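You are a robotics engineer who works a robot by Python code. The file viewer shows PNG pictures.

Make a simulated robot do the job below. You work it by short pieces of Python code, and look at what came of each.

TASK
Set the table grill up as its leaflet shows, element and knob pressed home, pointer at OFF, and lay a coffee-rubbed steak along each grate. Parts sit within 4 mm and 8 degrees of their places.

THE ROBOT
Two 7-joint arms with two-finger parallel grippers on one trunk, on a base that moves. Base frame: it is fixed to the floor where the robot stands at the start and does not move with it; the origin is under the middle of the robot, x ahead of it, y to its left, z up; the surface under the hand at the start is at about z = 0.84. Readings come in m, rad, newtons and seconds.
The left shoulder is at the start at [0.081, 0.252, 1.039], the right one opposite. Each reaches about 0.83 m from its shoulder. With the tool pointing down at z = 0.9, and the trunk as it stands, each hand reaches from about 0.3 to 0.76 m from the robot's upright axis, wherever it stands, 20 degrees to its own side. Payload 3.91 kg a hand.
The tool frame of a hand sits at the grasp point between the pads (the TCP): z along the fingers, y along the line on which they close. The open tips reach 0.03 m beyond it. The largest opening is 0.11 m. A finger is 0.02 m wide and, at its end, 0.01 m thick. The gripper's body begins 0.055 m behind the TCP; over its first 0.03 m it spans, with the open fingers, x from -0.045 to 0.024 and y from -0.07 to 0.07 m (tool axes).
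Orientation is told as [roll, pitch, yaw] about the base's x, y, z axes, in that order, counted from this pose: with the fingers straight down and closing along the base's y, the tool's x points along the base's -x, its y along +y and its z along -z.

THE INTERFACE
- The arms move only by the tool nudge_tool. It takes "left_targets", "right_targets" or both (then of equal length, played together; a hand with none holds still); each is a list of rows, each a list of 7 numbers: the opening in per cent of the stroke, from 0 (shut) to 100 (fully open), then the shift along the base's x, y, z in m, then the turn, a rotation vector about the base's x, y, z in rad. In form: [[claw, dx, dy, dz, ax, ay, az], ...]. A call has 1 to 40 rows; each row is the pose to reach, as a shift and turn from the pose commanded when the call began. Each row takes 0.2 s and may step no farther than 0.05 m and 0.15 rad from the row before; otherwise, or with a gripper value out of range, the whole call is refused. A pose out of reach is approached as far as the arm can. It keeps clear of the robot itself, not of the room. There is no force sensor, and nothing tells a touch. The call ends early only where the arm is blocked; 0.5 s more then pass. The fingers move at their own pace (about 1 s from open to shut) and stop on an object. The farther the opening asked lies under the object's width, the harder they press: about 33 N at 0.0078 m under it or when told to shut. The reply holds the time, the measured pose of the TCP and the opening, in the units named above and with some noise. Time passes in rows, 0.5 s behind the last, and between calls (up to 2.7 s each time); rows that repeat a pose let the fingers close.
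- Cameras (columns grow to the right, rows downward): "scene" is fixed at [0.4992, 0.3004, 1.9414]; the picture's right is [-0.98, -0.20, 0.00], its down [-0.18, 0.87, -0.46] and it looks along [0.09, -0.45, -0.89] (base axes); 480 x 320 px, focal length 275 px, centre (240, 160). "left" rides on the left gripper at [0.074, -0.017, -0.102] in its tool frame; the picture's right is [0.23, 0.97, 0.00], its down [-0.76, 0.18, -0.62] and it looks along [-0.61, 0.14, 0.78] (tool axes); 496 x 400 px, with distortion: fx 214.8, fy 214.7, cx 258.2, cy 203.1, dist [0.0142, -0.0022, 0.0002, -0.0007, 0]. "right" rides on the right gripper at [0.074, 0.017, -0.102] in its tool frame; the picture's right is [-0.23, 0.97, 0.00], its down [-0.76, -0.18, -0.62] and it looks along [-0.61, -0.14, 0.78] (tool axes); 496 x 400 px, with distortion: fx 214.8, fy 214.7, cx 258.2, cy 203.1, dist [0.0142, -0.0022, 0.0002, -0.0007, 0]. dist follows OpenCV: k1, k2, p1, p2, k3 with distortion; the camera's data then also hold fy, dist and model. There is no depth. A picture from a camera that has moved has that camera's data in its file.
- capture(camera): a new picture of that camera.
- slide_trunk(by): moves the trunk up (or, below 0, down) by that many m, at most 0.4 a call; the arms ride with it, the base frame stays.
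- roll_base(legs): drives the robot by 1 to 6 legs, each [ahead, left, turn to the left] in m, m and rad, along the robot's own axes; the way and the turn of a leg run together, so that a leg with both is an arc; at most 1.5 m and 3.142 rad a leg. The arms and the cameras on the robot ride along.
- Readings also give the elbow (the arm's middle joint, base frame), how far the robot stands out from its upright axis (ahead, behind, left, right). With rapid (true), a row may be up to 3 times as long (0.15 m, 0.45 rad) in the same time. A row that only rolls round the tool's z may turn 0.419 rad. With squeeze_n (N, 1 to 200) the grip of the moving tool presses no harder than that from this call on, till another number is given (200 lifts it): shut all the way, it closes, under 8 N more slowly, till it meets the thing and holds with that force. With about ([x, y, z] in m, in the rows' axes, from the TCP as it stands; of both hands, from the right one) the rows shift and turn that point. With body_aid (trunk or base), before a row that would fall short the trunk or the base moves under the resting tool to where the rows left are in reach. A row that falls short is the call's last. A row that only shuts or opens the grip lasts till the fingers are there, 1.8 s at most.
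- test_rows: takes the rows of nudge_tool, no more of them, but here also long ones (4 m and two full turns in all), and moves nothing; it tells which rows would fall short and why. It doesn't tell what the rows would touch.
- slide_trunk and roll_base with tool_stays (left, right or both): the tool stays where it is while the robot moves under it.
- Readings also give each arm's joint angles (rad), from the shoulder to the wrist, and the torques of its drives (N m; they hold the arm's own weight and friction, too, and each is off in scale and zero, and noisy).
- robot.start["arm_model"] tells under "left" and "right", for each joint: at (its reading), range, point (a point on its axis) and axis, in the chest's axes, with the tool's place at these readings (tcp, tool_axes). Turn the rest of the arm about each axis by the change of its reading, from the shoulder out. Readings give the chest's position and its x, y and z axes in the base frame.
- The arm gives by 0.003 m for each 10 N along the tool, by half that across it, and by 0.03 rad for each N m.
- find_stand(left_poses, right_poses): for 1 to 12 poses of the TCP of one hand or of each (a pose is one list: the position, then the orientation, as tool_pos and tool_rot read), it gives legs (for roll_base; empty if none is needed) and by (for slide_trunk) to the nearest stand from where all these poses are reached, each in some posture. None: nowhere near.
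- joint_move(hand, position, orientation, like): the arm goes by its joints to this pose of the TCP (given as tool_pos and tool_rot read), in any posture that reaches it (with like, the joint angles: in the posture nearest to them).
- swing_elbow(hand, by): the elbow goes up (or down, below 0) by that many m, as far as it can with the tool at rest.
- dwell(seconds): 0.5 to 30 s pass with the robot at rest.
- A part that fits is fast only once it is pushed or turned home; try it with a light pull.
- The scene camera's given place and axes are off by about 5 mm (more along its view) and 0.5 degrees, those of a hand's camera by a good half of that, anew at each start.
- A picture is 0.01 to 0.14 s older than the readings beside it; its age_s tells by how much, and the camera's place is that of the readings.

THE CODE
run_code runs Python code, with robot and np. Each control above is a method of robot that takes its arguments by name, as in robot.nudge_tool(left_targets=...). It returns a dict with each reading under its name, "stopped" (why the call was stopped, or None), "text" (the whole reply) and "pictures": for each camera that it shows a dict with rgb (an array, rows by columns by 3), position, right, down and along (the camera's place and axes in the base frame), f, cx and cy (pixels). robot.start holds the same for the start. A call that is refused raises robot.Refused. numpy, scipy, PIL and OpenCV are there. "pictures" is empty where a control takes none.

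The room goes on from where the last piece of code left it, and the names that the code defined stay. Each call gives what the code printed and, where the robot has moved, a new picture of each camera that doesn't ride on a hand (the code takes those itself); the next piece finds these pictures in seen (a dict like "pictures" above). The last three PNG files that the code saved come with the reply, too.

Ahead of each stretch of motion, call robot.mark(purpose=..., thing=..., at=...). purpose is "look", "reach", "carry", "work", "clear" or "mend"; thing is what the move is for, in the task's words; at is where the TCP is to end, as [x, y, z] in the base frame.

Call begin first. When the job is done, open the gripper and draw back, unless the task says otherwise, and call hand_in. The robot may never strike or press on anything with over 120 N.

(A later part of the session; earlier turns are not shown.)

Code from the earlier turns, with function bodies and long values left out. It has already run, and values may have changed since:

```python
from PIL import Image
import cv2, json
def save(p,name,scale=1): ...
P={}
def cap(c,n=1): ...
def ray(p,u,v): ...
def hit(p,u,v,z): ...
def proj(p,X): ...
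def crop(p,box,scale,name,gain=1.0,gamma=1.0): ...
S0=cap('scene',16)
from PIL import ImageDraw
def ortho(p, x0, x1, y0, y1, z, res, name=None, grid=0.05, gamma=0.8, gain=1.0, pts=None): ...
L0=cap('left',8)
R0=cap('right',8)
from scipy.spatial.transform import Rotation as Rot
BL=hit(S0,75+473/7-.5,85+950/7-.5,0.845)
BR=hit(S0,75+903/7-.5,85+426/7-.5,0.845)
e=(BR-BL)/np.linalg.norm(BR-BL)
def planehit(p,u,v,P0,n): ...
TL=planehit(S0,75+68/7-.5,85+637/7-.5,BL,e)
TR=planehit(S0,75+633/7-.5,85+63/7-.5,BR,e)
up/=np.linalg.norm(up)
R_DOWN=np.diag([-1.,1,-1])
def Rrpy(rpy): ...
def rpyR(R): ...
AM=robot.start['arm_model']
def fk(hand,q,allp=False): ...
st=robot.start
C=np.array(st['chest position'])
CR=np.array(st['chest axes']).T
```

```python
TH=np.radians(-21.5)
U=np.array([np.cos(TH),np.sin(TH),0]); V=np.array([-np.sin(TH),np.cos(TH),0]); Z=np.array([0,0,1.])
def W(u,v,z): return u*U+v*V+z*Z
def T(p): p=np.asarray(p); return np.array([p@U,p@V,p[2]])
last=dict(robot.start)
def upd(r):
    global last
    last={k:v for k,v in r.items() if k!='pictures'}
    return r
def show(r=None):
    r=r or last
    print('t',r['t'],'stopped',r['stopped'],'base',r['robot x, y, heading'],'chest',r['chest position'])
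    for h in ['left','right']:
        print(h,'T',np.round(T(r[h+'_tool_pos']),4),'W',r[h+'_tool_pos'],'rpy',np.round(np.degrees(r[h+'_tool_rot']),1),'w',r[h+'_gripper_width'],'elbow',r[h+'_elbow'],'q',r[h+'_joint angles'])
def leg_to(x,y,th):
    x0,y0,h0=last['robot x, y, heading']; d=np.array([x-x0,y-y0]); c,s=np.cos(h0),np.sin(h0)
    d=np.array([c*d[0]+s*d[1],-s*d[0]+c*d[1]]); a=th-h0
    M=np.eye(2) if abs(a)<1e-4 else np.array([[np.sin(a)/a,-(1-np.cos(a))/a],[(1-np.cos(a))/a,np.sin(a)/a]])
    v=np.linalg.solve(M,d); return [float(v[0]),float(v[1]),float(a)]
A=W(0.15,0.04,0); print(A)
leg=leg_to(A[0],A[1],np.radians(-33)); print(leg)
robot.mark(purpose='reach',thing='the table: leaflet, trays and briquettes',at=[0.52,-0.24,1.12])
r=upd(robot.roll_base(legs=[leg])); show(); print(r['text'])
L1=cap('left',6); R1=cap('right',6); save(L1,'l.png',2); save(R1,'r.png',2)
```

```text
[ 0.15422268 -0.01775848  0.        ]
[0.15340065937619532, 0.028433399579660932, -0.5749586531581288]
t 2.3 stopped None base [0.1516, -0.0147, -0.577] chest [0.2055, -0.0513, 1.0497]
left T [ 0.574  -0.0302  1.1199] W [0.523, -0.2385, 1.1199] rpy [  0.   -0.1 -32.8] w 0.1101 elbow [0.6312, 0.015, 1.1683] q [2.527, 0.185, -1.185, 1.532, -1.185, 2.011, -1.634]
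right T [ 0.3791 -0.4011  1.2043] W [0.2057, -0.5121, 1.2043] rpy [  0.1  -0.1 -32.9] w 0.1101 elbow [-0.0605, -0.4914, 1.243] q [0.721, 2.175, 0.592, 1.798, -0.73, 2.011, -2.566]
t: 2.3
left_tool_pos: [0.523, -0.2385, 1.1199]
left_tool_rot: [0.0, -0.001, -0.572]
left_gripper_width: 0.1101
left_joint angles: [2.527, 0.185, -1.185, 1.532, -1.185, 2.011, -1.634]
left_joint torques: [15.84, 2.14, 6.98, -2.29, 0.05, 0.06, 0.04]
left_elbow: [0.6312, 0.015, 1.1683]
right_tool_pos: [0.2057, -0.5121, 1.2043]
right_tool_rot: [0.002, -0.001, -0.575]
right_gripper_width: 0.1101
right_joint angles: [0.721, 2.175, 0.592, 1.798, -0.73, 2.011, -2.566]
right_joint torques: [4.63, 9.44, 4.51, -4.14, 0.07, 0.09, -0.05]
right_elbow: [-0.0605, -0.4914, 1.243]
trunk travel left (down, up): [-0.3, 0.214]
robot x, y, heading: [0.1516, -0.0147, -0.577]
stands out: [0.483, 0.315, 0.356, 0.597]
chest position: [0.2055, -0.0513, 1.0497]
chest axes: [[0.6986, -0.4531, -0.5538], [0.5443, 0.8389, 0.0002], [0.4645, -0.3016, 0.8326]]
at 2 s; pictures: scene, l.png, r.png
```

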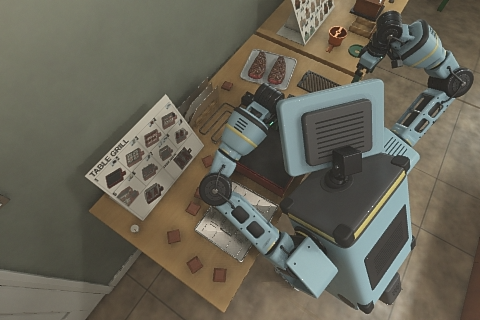

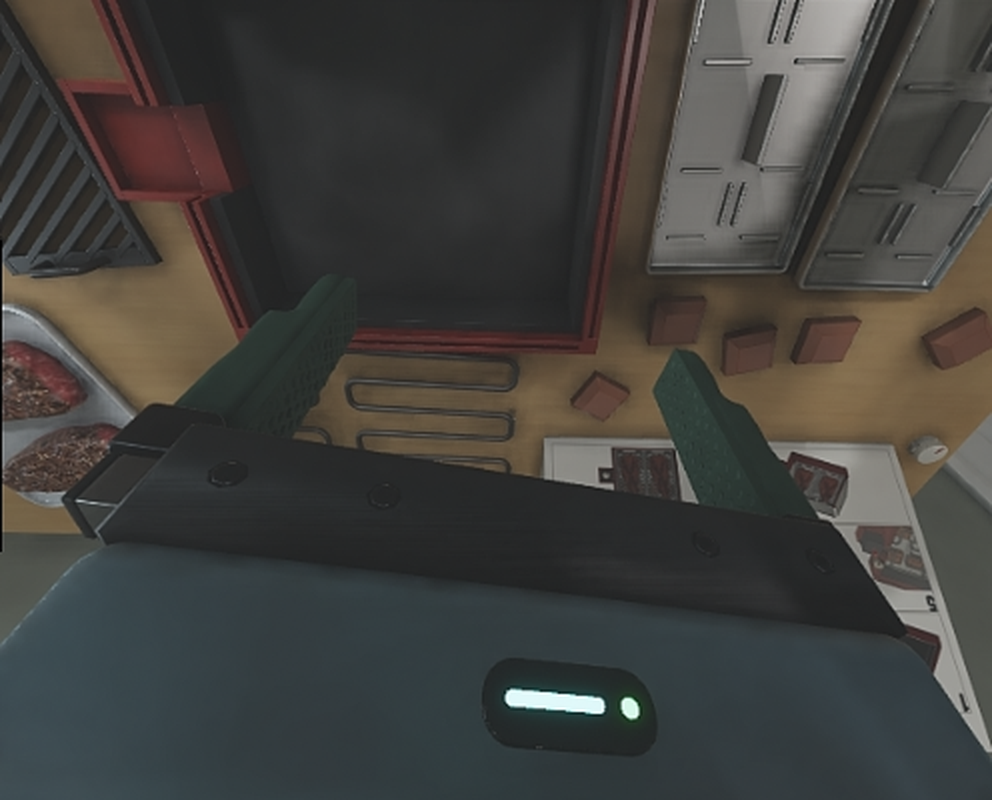

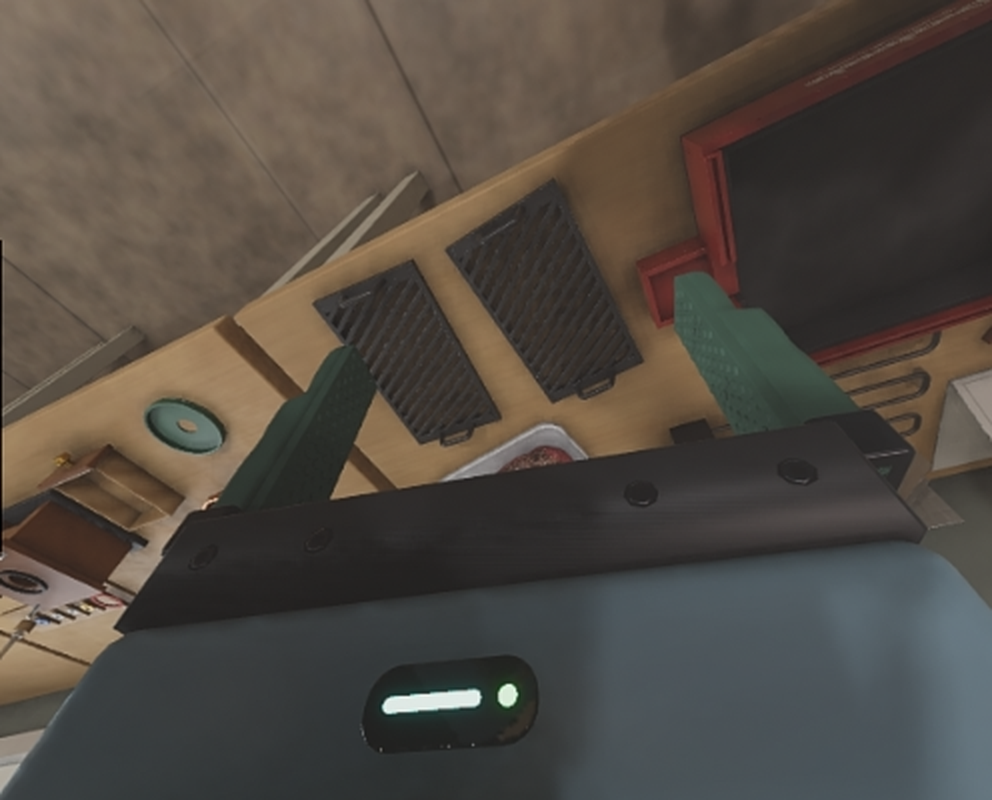

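```python
from scipy.spatial.transform import Slerp
def cap(c,n=6):
    acc=[];
    for i in range(n):
        r=robot.capture(camera=c); acc.append((r['pictures'][c],r))
    p=dict(acc[-1][0])
    p['rgb']=np.mean([np.asarray(a['rgb'],np.float32) for a,_ in acc],0)
    for k in ['position','right','down','along']: p[k]=np.mean([a[k] for a,_ in acc],0)
    M=np.stack([p['right'],p['down'],p['along']],1); u_,_,vt=np.linalg.svd(M); M=u_@vt
    p['right'],p['down'],p['along']=M.T
    p['cam']=c
    if c!='scene' and c+'_tool_pos' in r:
        p['tp']=np.mean([b[c+'_tool_pos'] for _,b in acc],0)
        p['tR']=Rot.from_matrix([Rrpy(b[c+'_tool_rot']) for _,b in acc]).mean().as_matrix()
        p['w']=np.mean([b[c+'_gripper_width'] for _,b in acc]); p['sd']=np.std([b[c+'_tool_pos'] for _,b in acc],0)
    return p
def pose(h,n=6):
    p=cap(h,n); return p['tp'],p['tR']
def RT(yaw=0,pitch=0,roll=0):
    # table-frame yaw (deg); pitch>0: fingers lean away from the camera side
    return Rot.from_euler('z',TH+np.radians(yaw)).as_matrix()@Rot.from_euler('y',-np.radians(pitch)).as_matrix()@Rot.from_euler('x',np.radians(roll)).as_matrix()@R_DOWN
GRIP={'left':100.,'right':100.}
def path(p0,R0,g0,wps,step=0.042,rstep=0.135,blend=0.03,ease=True):
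    # wps: (pos,R,grip[,step]); returns a list of (pos,R,grip), corners rounded
    Ps=[np.asarray(p0,float)]; Rs=[R0]; Gs=[g0]; St=[]
    for w in wps:
        Ps.append(Ps[-1] if w[0] is None else np.asarray(w[0],float)); Rs.append(Rs[-1] if w[1] is None else w[1]); Gs.append(Gs[-1] if w[2] is None else w[2]); St.append(w[3] if len(w)>3 else step)
    cost=[]
    for i in range(len(wps)):
        d=np.linalg.norm(Ps[i+1]-Ps[i]); a=Rot.from_matrix(Rs[i+1]@Rs[i].T).magnitude()
        cost.append(max(d/St[i],a/rstep,1e-3))
    cum=np.r_[0,np.cumsum(cost)]; N=max(1,int(np.ceil(cum[-1]+(0.8 if ease else 0))))
    if ease and N>=3:
        wts=np.ones(N); wts[0]=0.65; wts[-1]=0.55
    else: wts=np.ones(N)
    s=np.cumsum(wts)/wts.sum()*cum[-1]; out=[]
    for x in s:
        i=min(np.searchsorted(cum,x-1e-9)-1,len(cost)-1); i=max(i,0); f=min(1,(x-cum[i])/cost[i])
        Rr=Rot.from_rotvec(Rot.from_matrix(Rs[i+1]@Rs[i].T).as_rotvec()*f).as_matrix()@Rs[i]
        out.append((Ps[i]+(Ps[i+1]-Ps[i])*f,Rr,Gs[i]+(Gs[i+1]-Gs[i])*f))
    return out
def rows_of(p0,R0,pts):
    return [[float(np.clip(g,0,100))]+[float(x) for x in (p-p0)]+[float(x) for x in Rot.from_matrix(R@R0.T).as_rotvec()] for p,R,g in pts]
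def move(h,wps,test=False,quiet=False,extra=None,**kw):
    p0,R0=pose(h); pts=path(p0,R0,GRIP[h],wps)
    if extra: pts+= [(pts[-1][0],pts[-1][1],g) for g in extra]
    rows=rows_of(p0,R0,pts)
    if test:
        r=robot.test_rows(**{h+'_targets':rows}); print(len(rows),'rows:',r['text']); return r
    r=upd(robot.nudge_tool(**{h+'_targets':rows},**kw)); GRIP[h]=rows[-1][0]
    if not quiet:
        print(h,len(rows),'rows t',r['t'],'stopped',r['stopped'],'T',np.round(T(r[h+'_tool_pos']),4),'err mm',np.round(1000*(T(r[h+'_tool_pos'])-T(pts[-1][0])),1),'roterr',round(np.degrees(Rot.from_matrix(Rrpy(r[h+'_tool_rot'])@pts[-1][1].T).magnitude()),2),'w',r[h+'_gripper_width'],'elbowT',np.round(T(r[h+'_elbow']),3),'q',r[h+'_joint angles'],'chest',r['chest position'])
    return r
CAMOFF={'left':np.array([0.074,-0.017,-0.102]),'right':np.array([0.074,0.017,-0.102])}
x=cap('left'); print(x.get('sd'),x.get('tp'))
LC=(BL+BR+TL+TR)/4; LN=np.cross(e,up); LN*=np.sign(LN[2]); print(T(LC),T(LN))
Rl=RT(-8,42); cam=LC+LN*0.27-0.01*up; tp=cam-Rl@CAMOFF['left']; print(T(tp), 'tip clearance',[(tp+Rl@[0,s,0.03]-LC)@LN for s in(-.06,.06)])
move('left',[(tp,Rl,100)],test=True)
```

```text
None None
[0.92228306 0.21876067 0.97563179] [-0.87026044 -0.00143583  0.4925898 ]
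[0.80679743 0.21804717 1.07364331] tip clearance [np.float64(0.12785791756626308), np.float64(0.1131532734212937)]
Traceback (most recent call last):
  File "code7", line 59, in <module>
    move('left',[(tp,Rl,100)],test=True)
    ~~~~^^^^^^^^^^^^^^^^^^^^^^^^^^^^^^^^
  File "code7", line 46, in move
    p0,R0=pose(h); pts=path(p0,R0,GRIP[h],wps)
          ~~~~^^^
  File "code7", line 19, in pose
    p=cap(h,n); return p['tp'],p['tR']
                       ~^^^^^^
KeyError: 'tp'
at 2 s; pictures: none, as the robot has not moved
```

```python
r=robot.capture(camera='left'); print({k:v for k,v in r.items() if k!='pictures'})
ps=[robot.capture(camera='left')['pictures']['left'] for i in range(5)]
for p in ps: print(repr(p['position']),p['along'],p['right'],p['age_s'])
r=robot.test_rows(left_targets=[[100,0,0,0.001,0,0,0]]); print(r)
for p in [P['left'],P['right']]: print(p['position'])
```

```text
{'stopped': None, 'text': 'taken', 'taken': ''}
array([ 0.4507, -0.2121,  1.223 ]) [ 0.5857 -0.2093 -0.7831] [3.368e-01 9.415e-01 2.000e-04] 0.045
array([ 0.4507, -0.2121,  1.223 ]) [ 0.5857 -0.2093 -0.7831] [3.368e-01 9.415e-01 2.000e-04] 0.045
array([ 0.4507, -0.2121,  1.223 ]) [ 0.5857 -0.2093 -0.7831] [3.368e-01 9.415e-01 2.000e-04] 0.045
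array([ 0.4507, -0.2121,  1.223 ]) [ 0.5857 -0.2093 -0.7831] [3.368e-01 9.415e-01 2.000e-04] 0.045
array([ 0.4507, -0.2121,  1.223 ]) [ 0.5857 -0.2093 -0.7831] [3.368e-01 9.415e-01 2.000e-04] 0.045
{'stopped': None, 'text': 'every row is in reach', 'every row is in reach': '', 'pictures': {}}
[ 0.3581 -0.0027  1.2235]
[ 0.2417 -0.3705  1.3067]
at 2 s; pictures: scene
```

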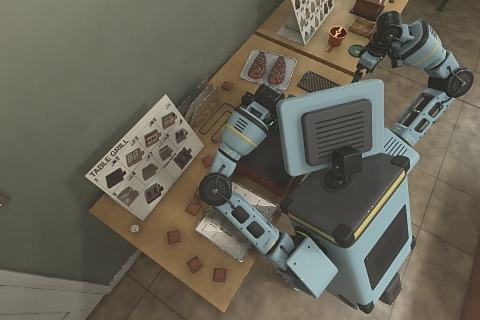

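```python
print('noise between captures',np.std(ps[0]['rgb'].astype(float)-ps[1]['rgb'].astype(float)))
OBS={'left':[],'right':[]}
def camM(p):
    M=np.stack([p['right'],p['down'],p['along']],1); u_,_,vt=np.linalg.svd(M); return u_@vt
def addobs(h,r,p):
    R=Rrpy(r[h+'_tool_rot']); OBS[h].append((R.T@(np.asarray(p['position'])-r[h+'_tool_pos']),R.T@camM(p)))
addobs('left',robot.start,L0); addobs('right',robot.start,R0); addobs('left',last,L1); addobs('right',last,R1)
def c2t(h): return np.mean([o[0] for o in OBS[h]],0),Rot.from_matrix([o[1] for o in OBS[h]]).mean().as_matrix()
def toolof(p,h):
    t,Rc=c2t(h); R=camM(p)@Rc.T; return np.asarray(p['position'])-R@t,R
def pose(h):
    return toolof(robot.capture(camera=h)['pictures'][h],h)
print(c2t('left'),c2t('right'))
def move(h,wps,test=False,quiet=False,extra=None,**kw):
    p0,R0_=pose(h); pts=path(p0,R0_,GRIP[h],wps)
    if extra: pts+= [(pts[-1][0],pts[-1][1],g) for g in extra]
    rows=rows_of(p0,R0_,pts)
    if test:
        r=robot.test_rows(**{h+'_targets':rows}); print(len(rows),'rows:',r['text']); return r
    r=upd(robot.nudge_tool(**{h+'_targets':rows},**kw)); GRIP[h]=rows[-1][0]
    for hh in ['left','right']: addobs(hh,r,robot.capture(camera=hh)['pictures'][hh])
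    p1,R1_=pose(h)
    if not quiet:
        print(h,len(rows),'rows t',r['t'],'stopped',r['stopped'],'T',np.round(T(p1),4),'err mm',np.round(1000*(T(p1)-T(pts[-1][0])),1),'roterr',round(np.degrees(Rot.from_matrix(R1_@pts[-1][1].T).magnitude()),2),'w',r[h+'_gripper_width'],'elbowT',np.round(T(r[h+'_elbow']),3),'q',r[h+'_joint angles'],'chest',r['chest position'])
    return r
r=move('left',[(tp,Rl,100)],test=True)
if 'every row is in reach' in r['text']:
    robot.mark(purpose='look',thing='the leaflet',at=list(map(float,tp)))
    r=move('left',[(tp,Rl,100)]); print(r.keys())
    L2=cap('left',8)
    Image.fromarray(L2['rgb'].astype(np.uint8)).rotate(180).resize((1488,1200),Image.BICUBIC).save('l.png')
```

```text
noise between captures 1.5565964060142874
(array([ 0.07420929, -0.01784639, -0.10260082]), array([[ 2.26586889e-01, -7.62549168e-01, -6.05951440e-01],
       [ 9.73990935e-01,  1.77524957e-01,  1.40806774e-01],
       [ 1.99414863e-04, -6.22096179e-01,  7.82940805e-01]])) (array([ 0.07290289,  0.01700158, -0.10266378]), array([[-0.22768098, -0.76228737, -0.60587072],
       [ 0.97373473, -0.17732546, -0.14281582],
       [ 0.00143039, -0.62247381,  0.78263932]]))
9 rows: every row is in reach
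left 9 rows t 4.6 stopped None T [0.8062 0.2184 1.0752] err mm [-0.6  0.4  1.6] roterr 0.41 w 0.1101 elbowT [0.528 0.483 1.108] q [2.478, 0.96, -1.447, 1.813, -1.873, 1.449, -2.239] chest [0.2055, -0.0511, 1.0495]
dict_keys(['stopped', 'text', 't', 'left_tool_pos', 'left_tool_rot', 'left_gripper_width', 'left_joint angles', 'left_joint torques', 'left_elbow', 'right_tool_pos', 'right_tool_rot', 'right_gripper_width', 'right_joint angles', 'right_joint torques', 'right_elbow', "left joints allow a turn about the tool's z of", 'trunk travel left (down, up)', 'robot x, y, heading', 'stands out', 'chest position', 'chest axes', 'pictures'])
at 5 s; pictures: scene, l.png
```

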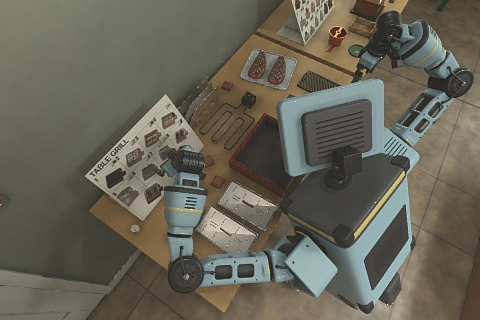

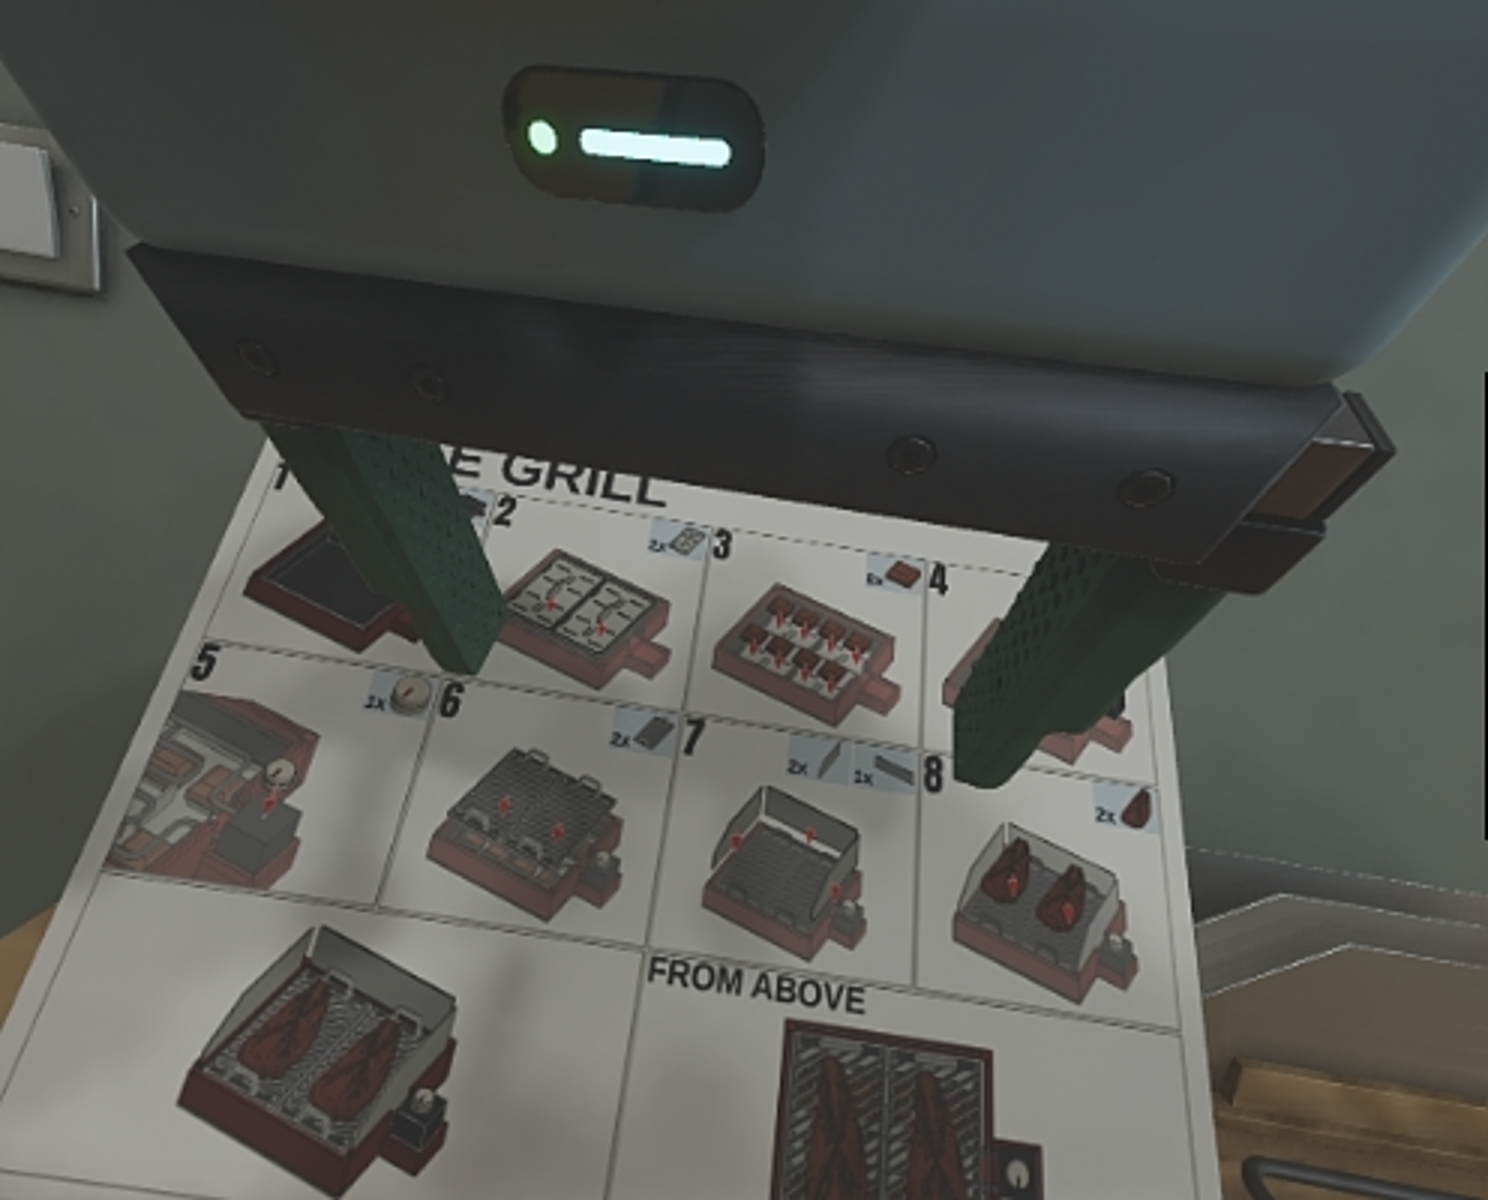

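```python
def rect(p,O,ex,ey,w,h,res,name=None,gamma=0.8,gain=1.0,sharp=0):
    xs=np.arange(0,w,res); ys=np.arange(0,h,res); X,Y=np.meshgrid(xs,ys)
    uv=proj(p,O+X[...,None]*ex+Y[...,None]*ey).astype(np.float32)
    a=cv2.remap(np.asarray(p['rgb'],np.float32),uv[...,0],uv[...,1],cv2.INTER_CUBIC)
    a=(255*np.clip(a*gain/255,0,1)**gamma).astype(np.uint8); im=Image.fromarray(a)
    if name: im.save(name)
    return im
L2=cap('left',24)
rect(L2,TL-0.03*up,e,-up,0.22,0.2,0.00018,'a.png',gain=1.4)
rect(L2,TL-0.03*up+0.2*e,e,-up,0.22,0.2,0.00018,'b.png',gain=1.4)
rect(L2,TL-0.19*up+0.03*e,e,-up,0.36,0.12,0.00022,'c.png',gain=1.6,gamma=0.7)
```

```text
at 5 s; pictures: a.png, b.png, c.png
```

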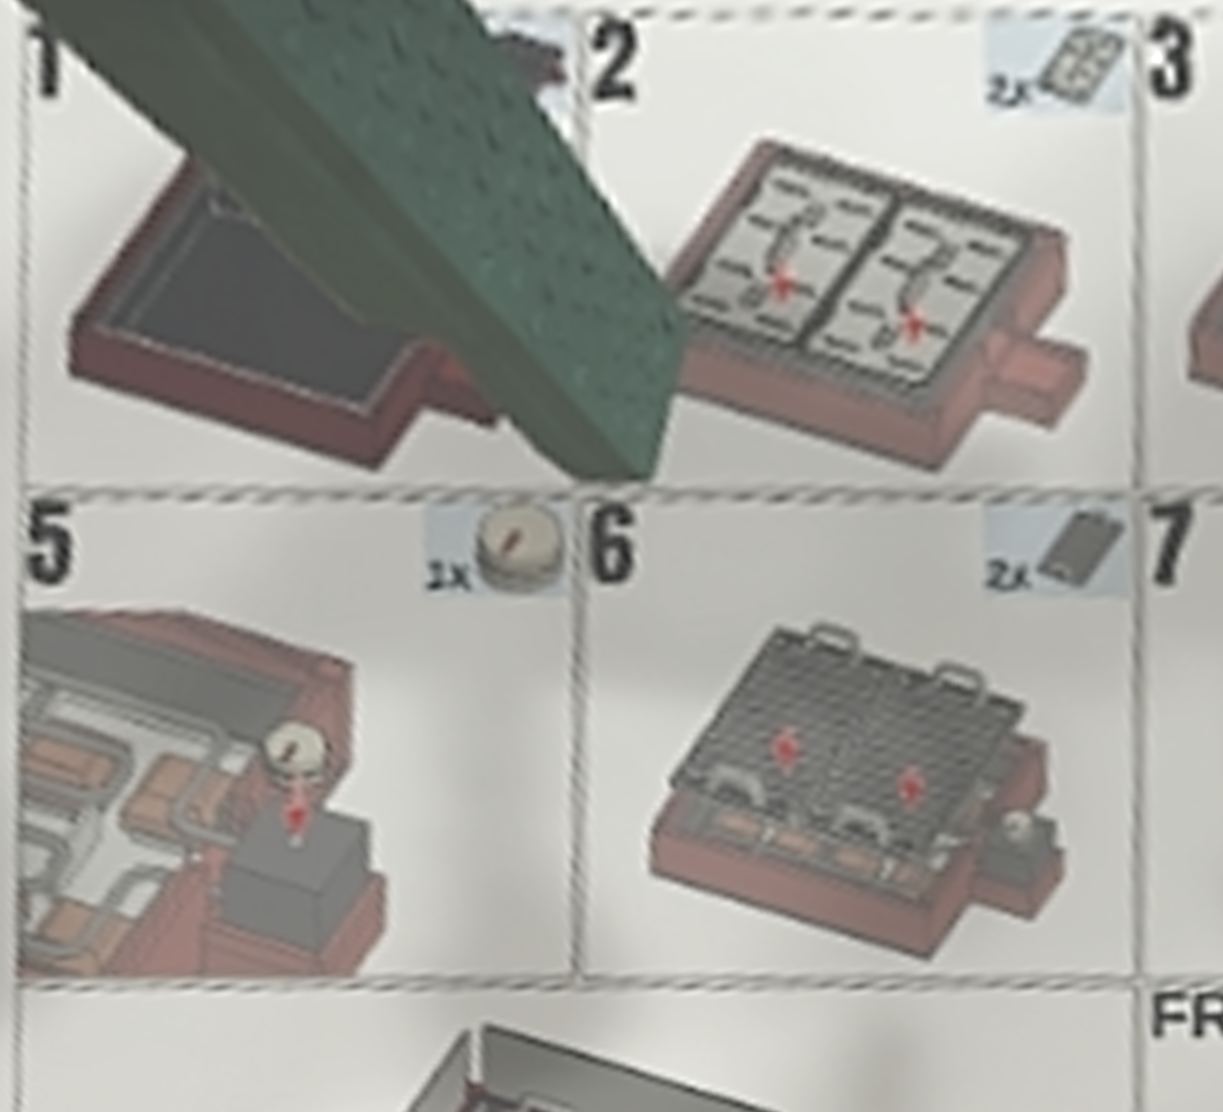

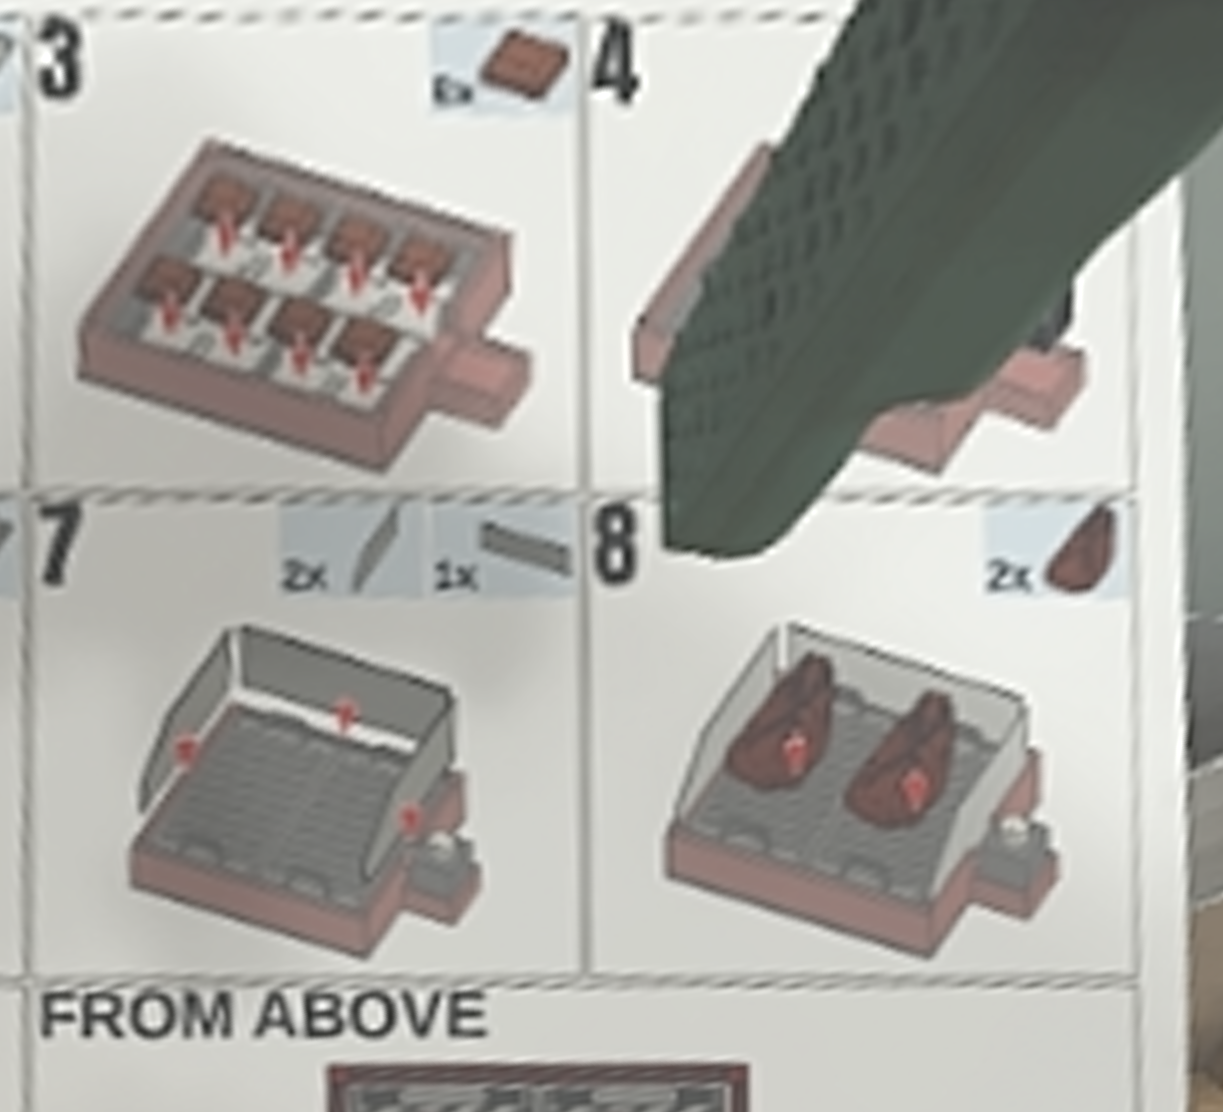

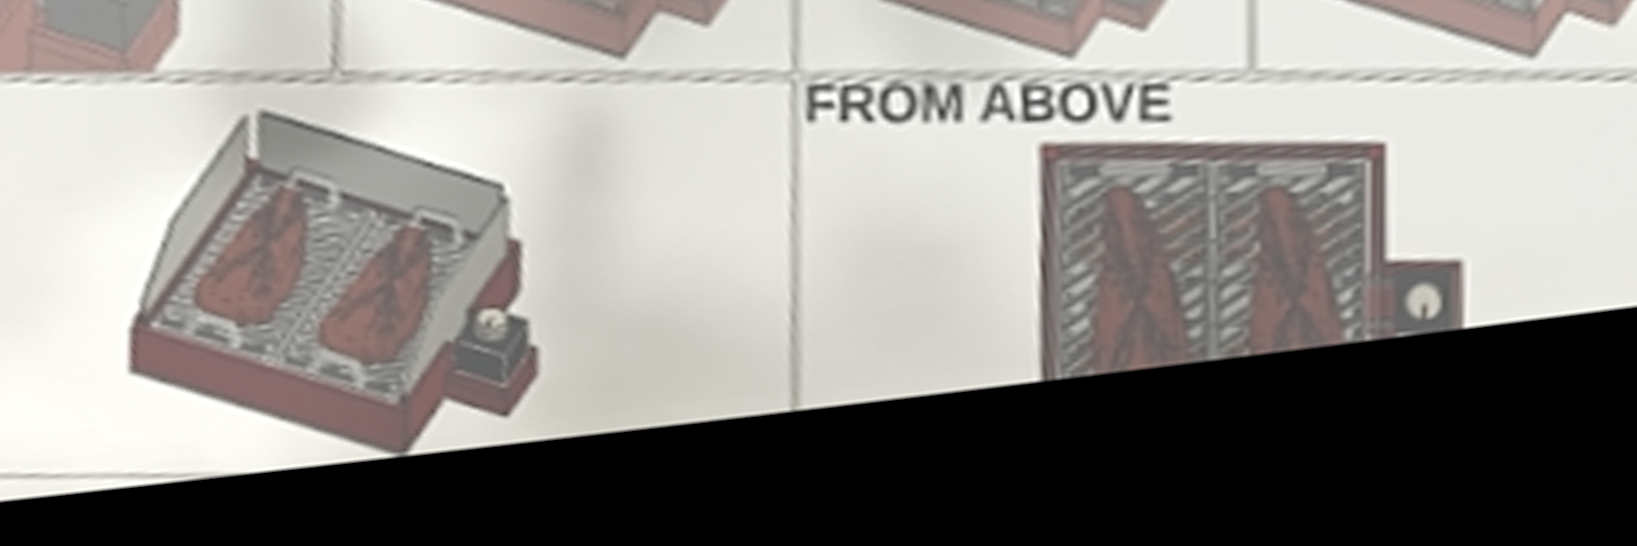

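```python
def oT(p,u0,u1,v0,v1,z,res,name=None,grid=0.02,gamma=0.75,gain=1.2,pts=None,lines=None):
    us=np.arange(u1,u0,-res); vs=np.arange(v1,v0,-res)
    A_,B_=np.meshgrid(us,vs,indexing='ij')
    X=A_[...,None]*U+B_[...,None]*V+z*Z
    uv=proj(p,X).astype(np.float32)
    a=cv2.remap(np.asarray(p['rgb'],np.float32),uv[...,0],uv[...,1],cv2.INTER_CUBIC)
    a=(255*np.clip(a*gain/255,0,1)**gamma).astype(np.uint8)
    im=Image.fromarray(a); d=ImageDraw.Draw(im,'RGBA')
    if grid:
        for x in np.arange(np.ceil(u0/grid)*grid,u1,grid):
            r=(u1-x)/res; d.line([(0,r),(im.width,r)],fill=(0,255,255,40)); d.text((2,r),'%.3f'%x,fill=(255,255,0))
        for y in np.arange(np.ceil(v0/grid)*grid,v1,grid):
            c=(v1-y)/res; d.line([(c,0),(c,im.height)],fill=(0,255,255,40)); d.text((c+2,2),'%.3f'%y,fill=(255,255,0))
    for q in (pts or []):
        r=(u1-q[0])/res; c=(v1-q[1])/res; d.line([(c-4,r),(c+4,r)],fill=(0,255,0)); d.line([(c,r-4),(c,r+4)],fill=(0,255,0))
    for l in (lines or []):
        d.line([((v1-q[1])/res,(u1-q[0])/res) for q in l],fill=(0,255,0,200))
    if name: im.save(name)
    return im
def zoom(p,box,scale,name=None,gamma=0.7,gain=1.3,tick=10,pts=None,lines=None):
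    # crop with pixel ticks; pts/lines are table-frame 3D points
    x0,y0,x1,y1=box
    xs=np.arange(x0,x1,1/scale); ys=np.arange(y0,y1,1/scale); X,Y=np.meshgrid(xs,ys)
    a=cv2.remap(np.asarray(p['rgb'],np.float32),X.astype(np.float32),Y.astype(np.float32),cv2.INTER_CUBIC)
    a=(255*np.clip(a*gain/255,0,1)**gamma).astype(np.uint8); im=Image.fromarray(a); d=ImageDraw.Draw(im,'RGBA')
    if tick:
        for x in range(int(np.ceil(x0/tick))*tick,int(x1),tick): d.line([((x-x0)*scale,0),((x-x0)*scale,im.height)],fill=(0,255,255,35)); d.text(((x-x0)*scale+2,0),str(x),fill=(255,255,0))
        for y in range(int(np.ceil(y0/tick))*tick,int(y1),tick): d.line([(0,(y-y0)*scale),(im.width,(y-y0)*scale)],fill=(0,255,255,35)); d.text((0,(y-y0)*scale+1),str(y),fill=(255,255,0))
    for q in (pts or []):
        c,r=(proj(p,W(*q))-[x0,y0])*scale; d.line([(c-5,r),(c+5,r)],fill=(0,255,0)); d.line([(c,r-5),(c,r+5)],fill=(0,255,0))
    for l in (lines or []):
        l=np.array(l); pp=[]
        for i in range(len(l)-1):
            for f in np.linspace(0,1,8): pp.append(tuple((proj(p,W(*(l[i]*(1-f)+l[i+1]*f)))-[x0,y0])*scale))
        d.line(pp,fill=(0,255,0,200))
    if name: im.save(name)
    return im
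zoom(L1,(0,0,330,200),4.5,'a.png',gamma=0.6,gain=1.6)
zoom(R0,(200,60,440,240),6,'b.png',gamma=0.7,gain=1.5)
zoom(L0,(90,30,340,240),5.5,'c.png',gamma=0.7,gain=1.4)
```

```text
at 5 s; pictures: a.png, b.png, c.png
```

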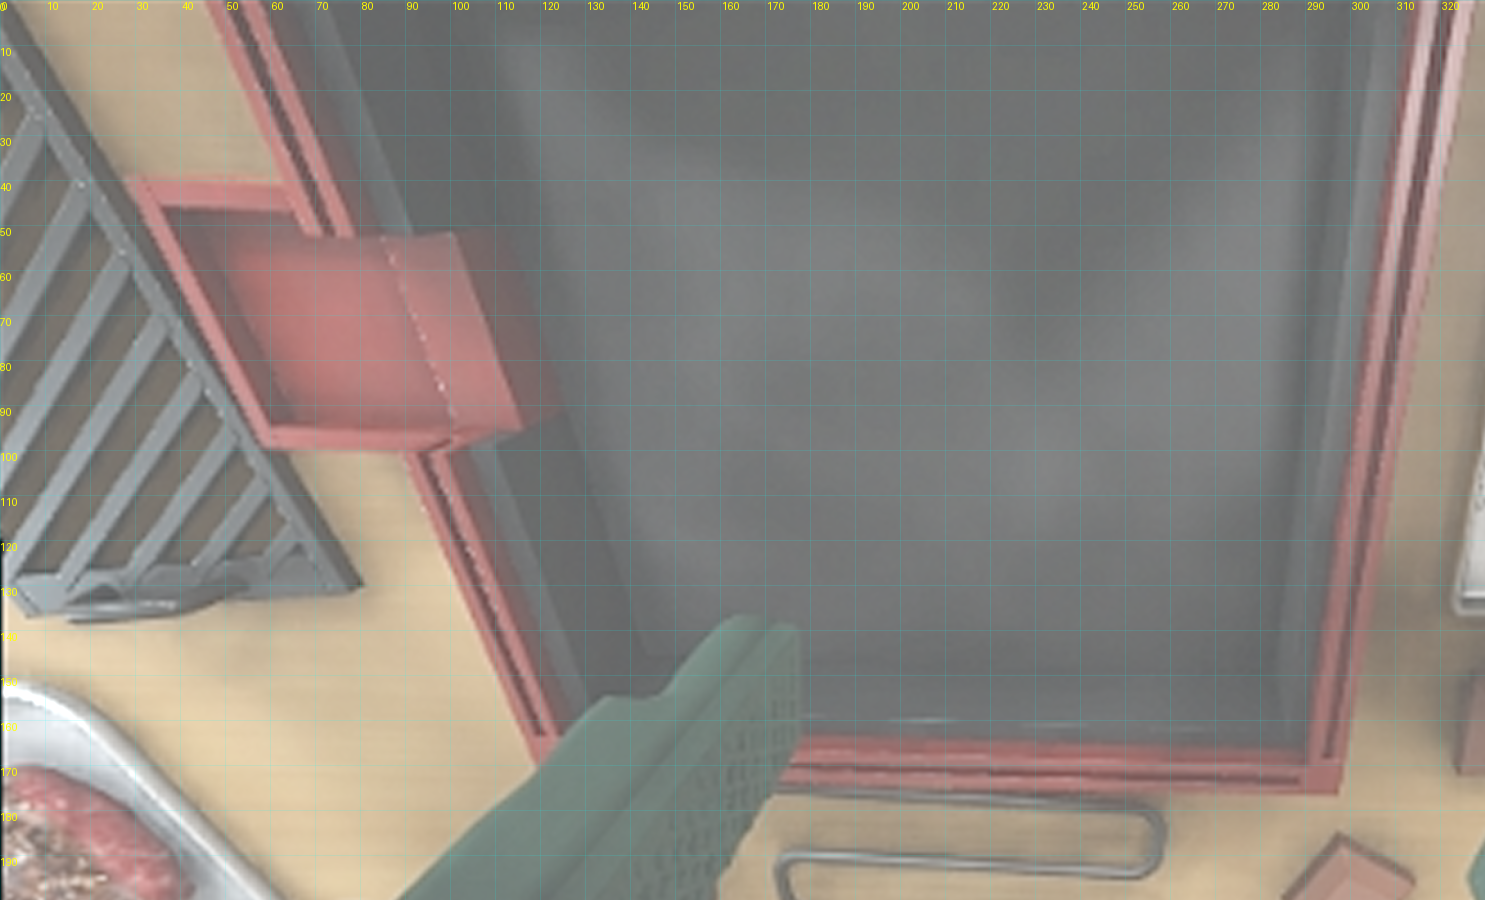

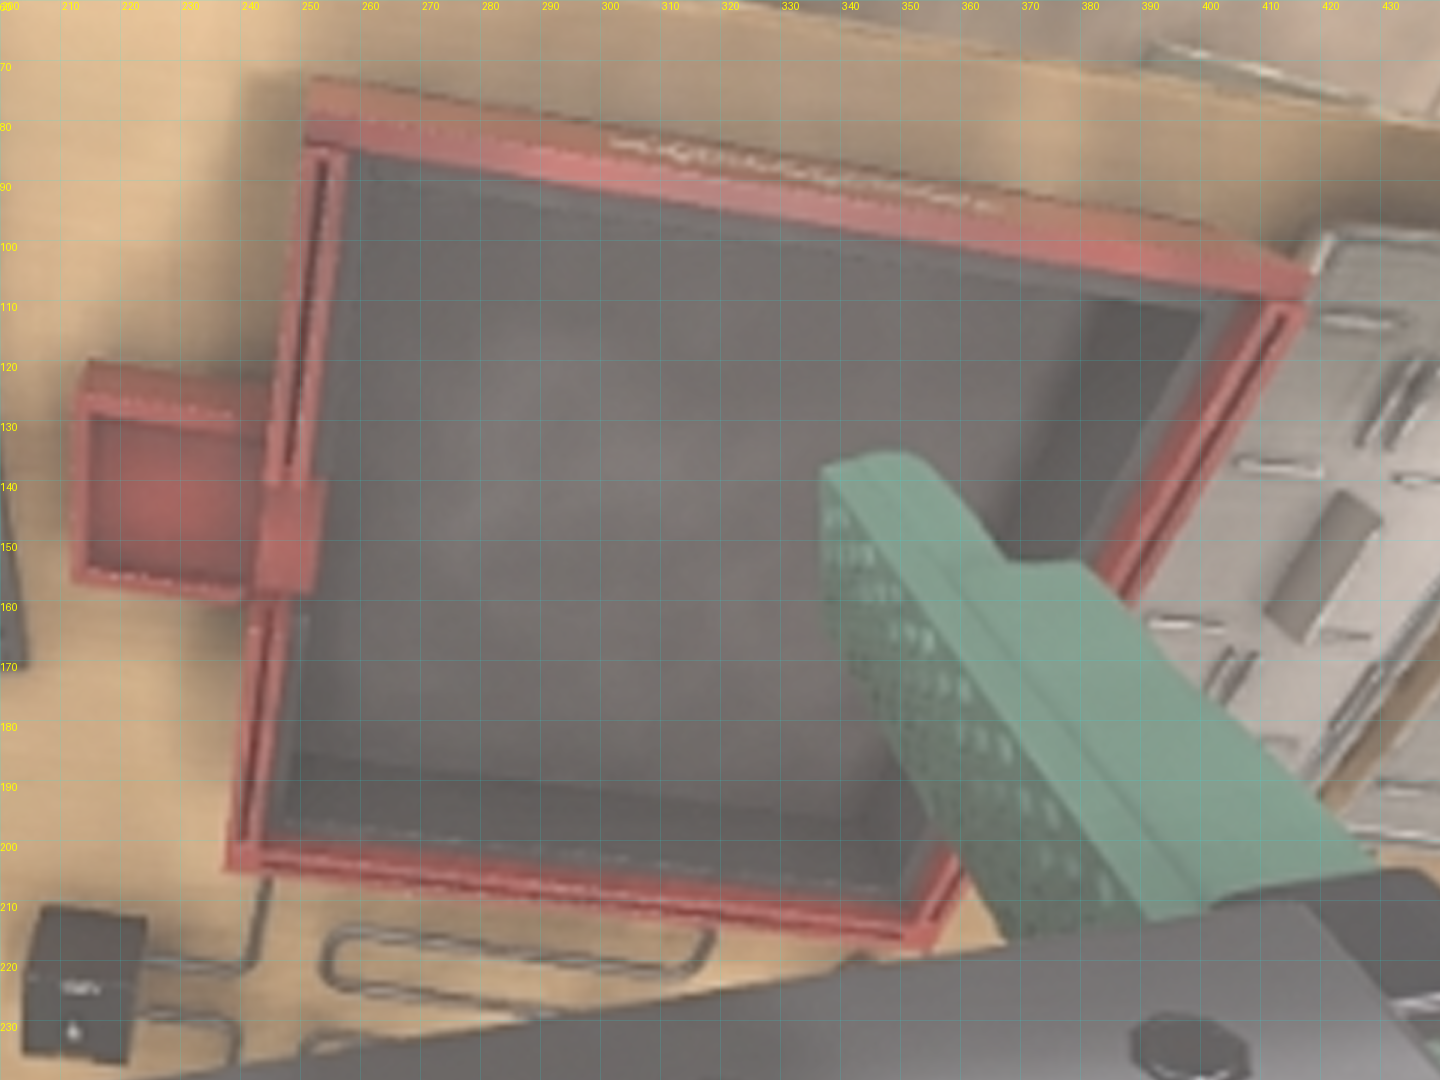

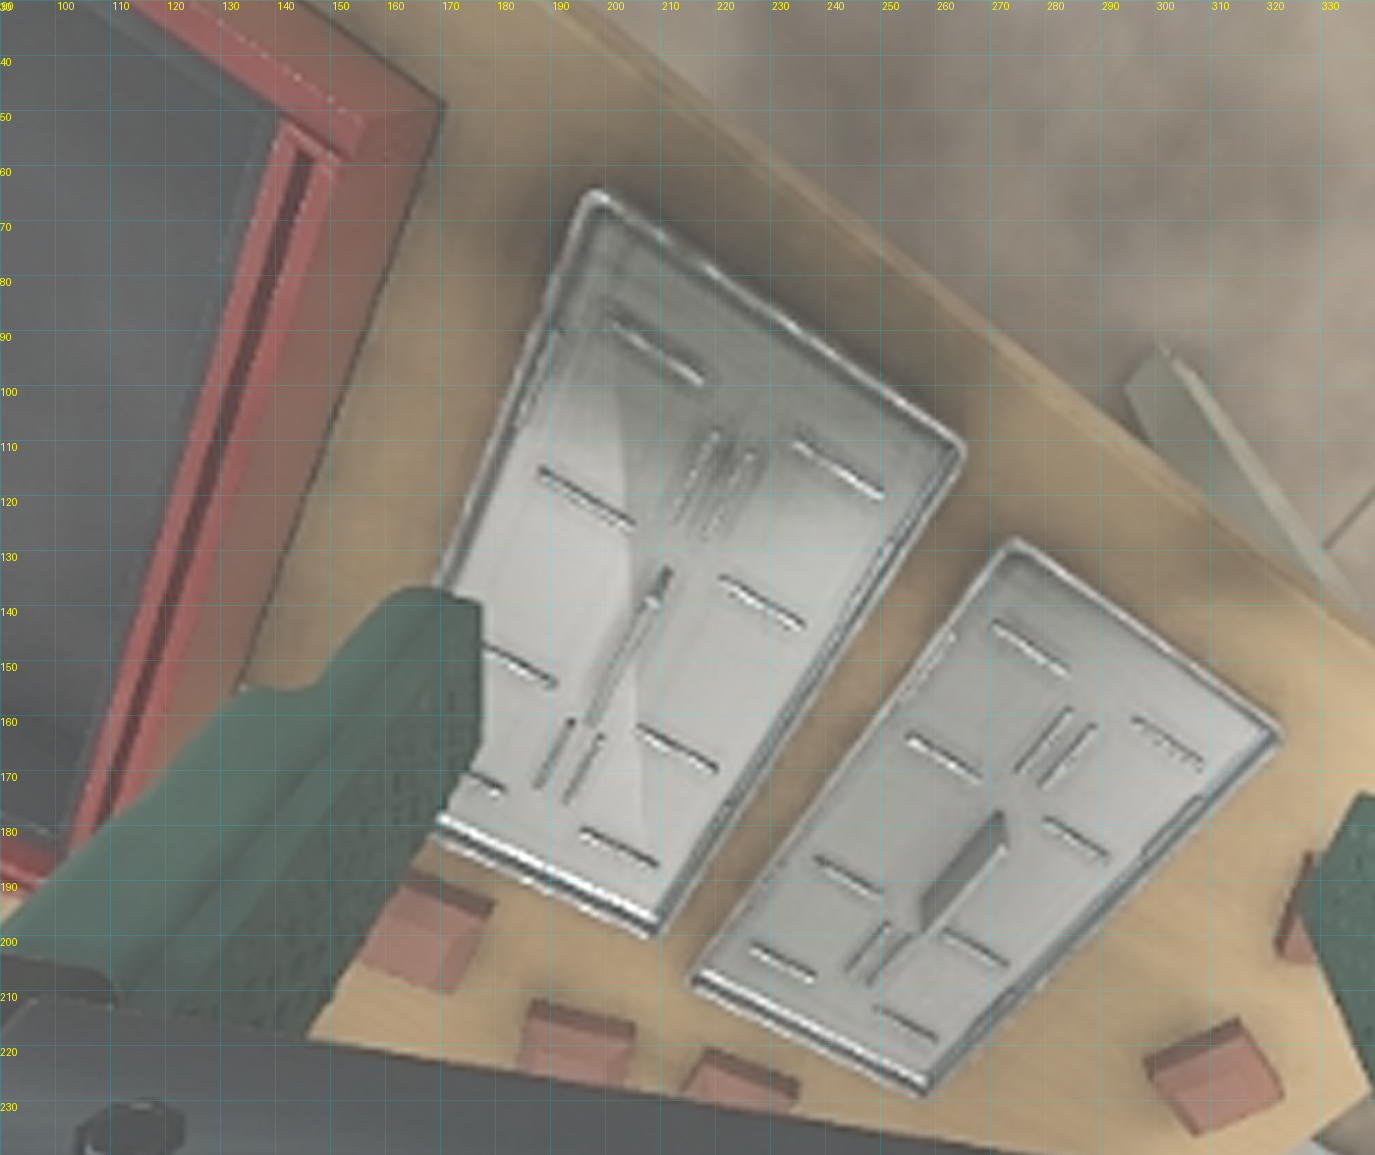

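```python
zoom(L1,(310,0,496,240),5.5,'a.png',gamma=0.7,gain=1.4)
zoom(R0,(380,90,496,240),8,'b.png',gamma=0.7,gain=1.4)
zoom(R1,(300,0,496,200),6,'c.png',gamma=0.7,gain=1.5)
```

```text
at 5 s; pictures: a.png, b.png, c.png
```

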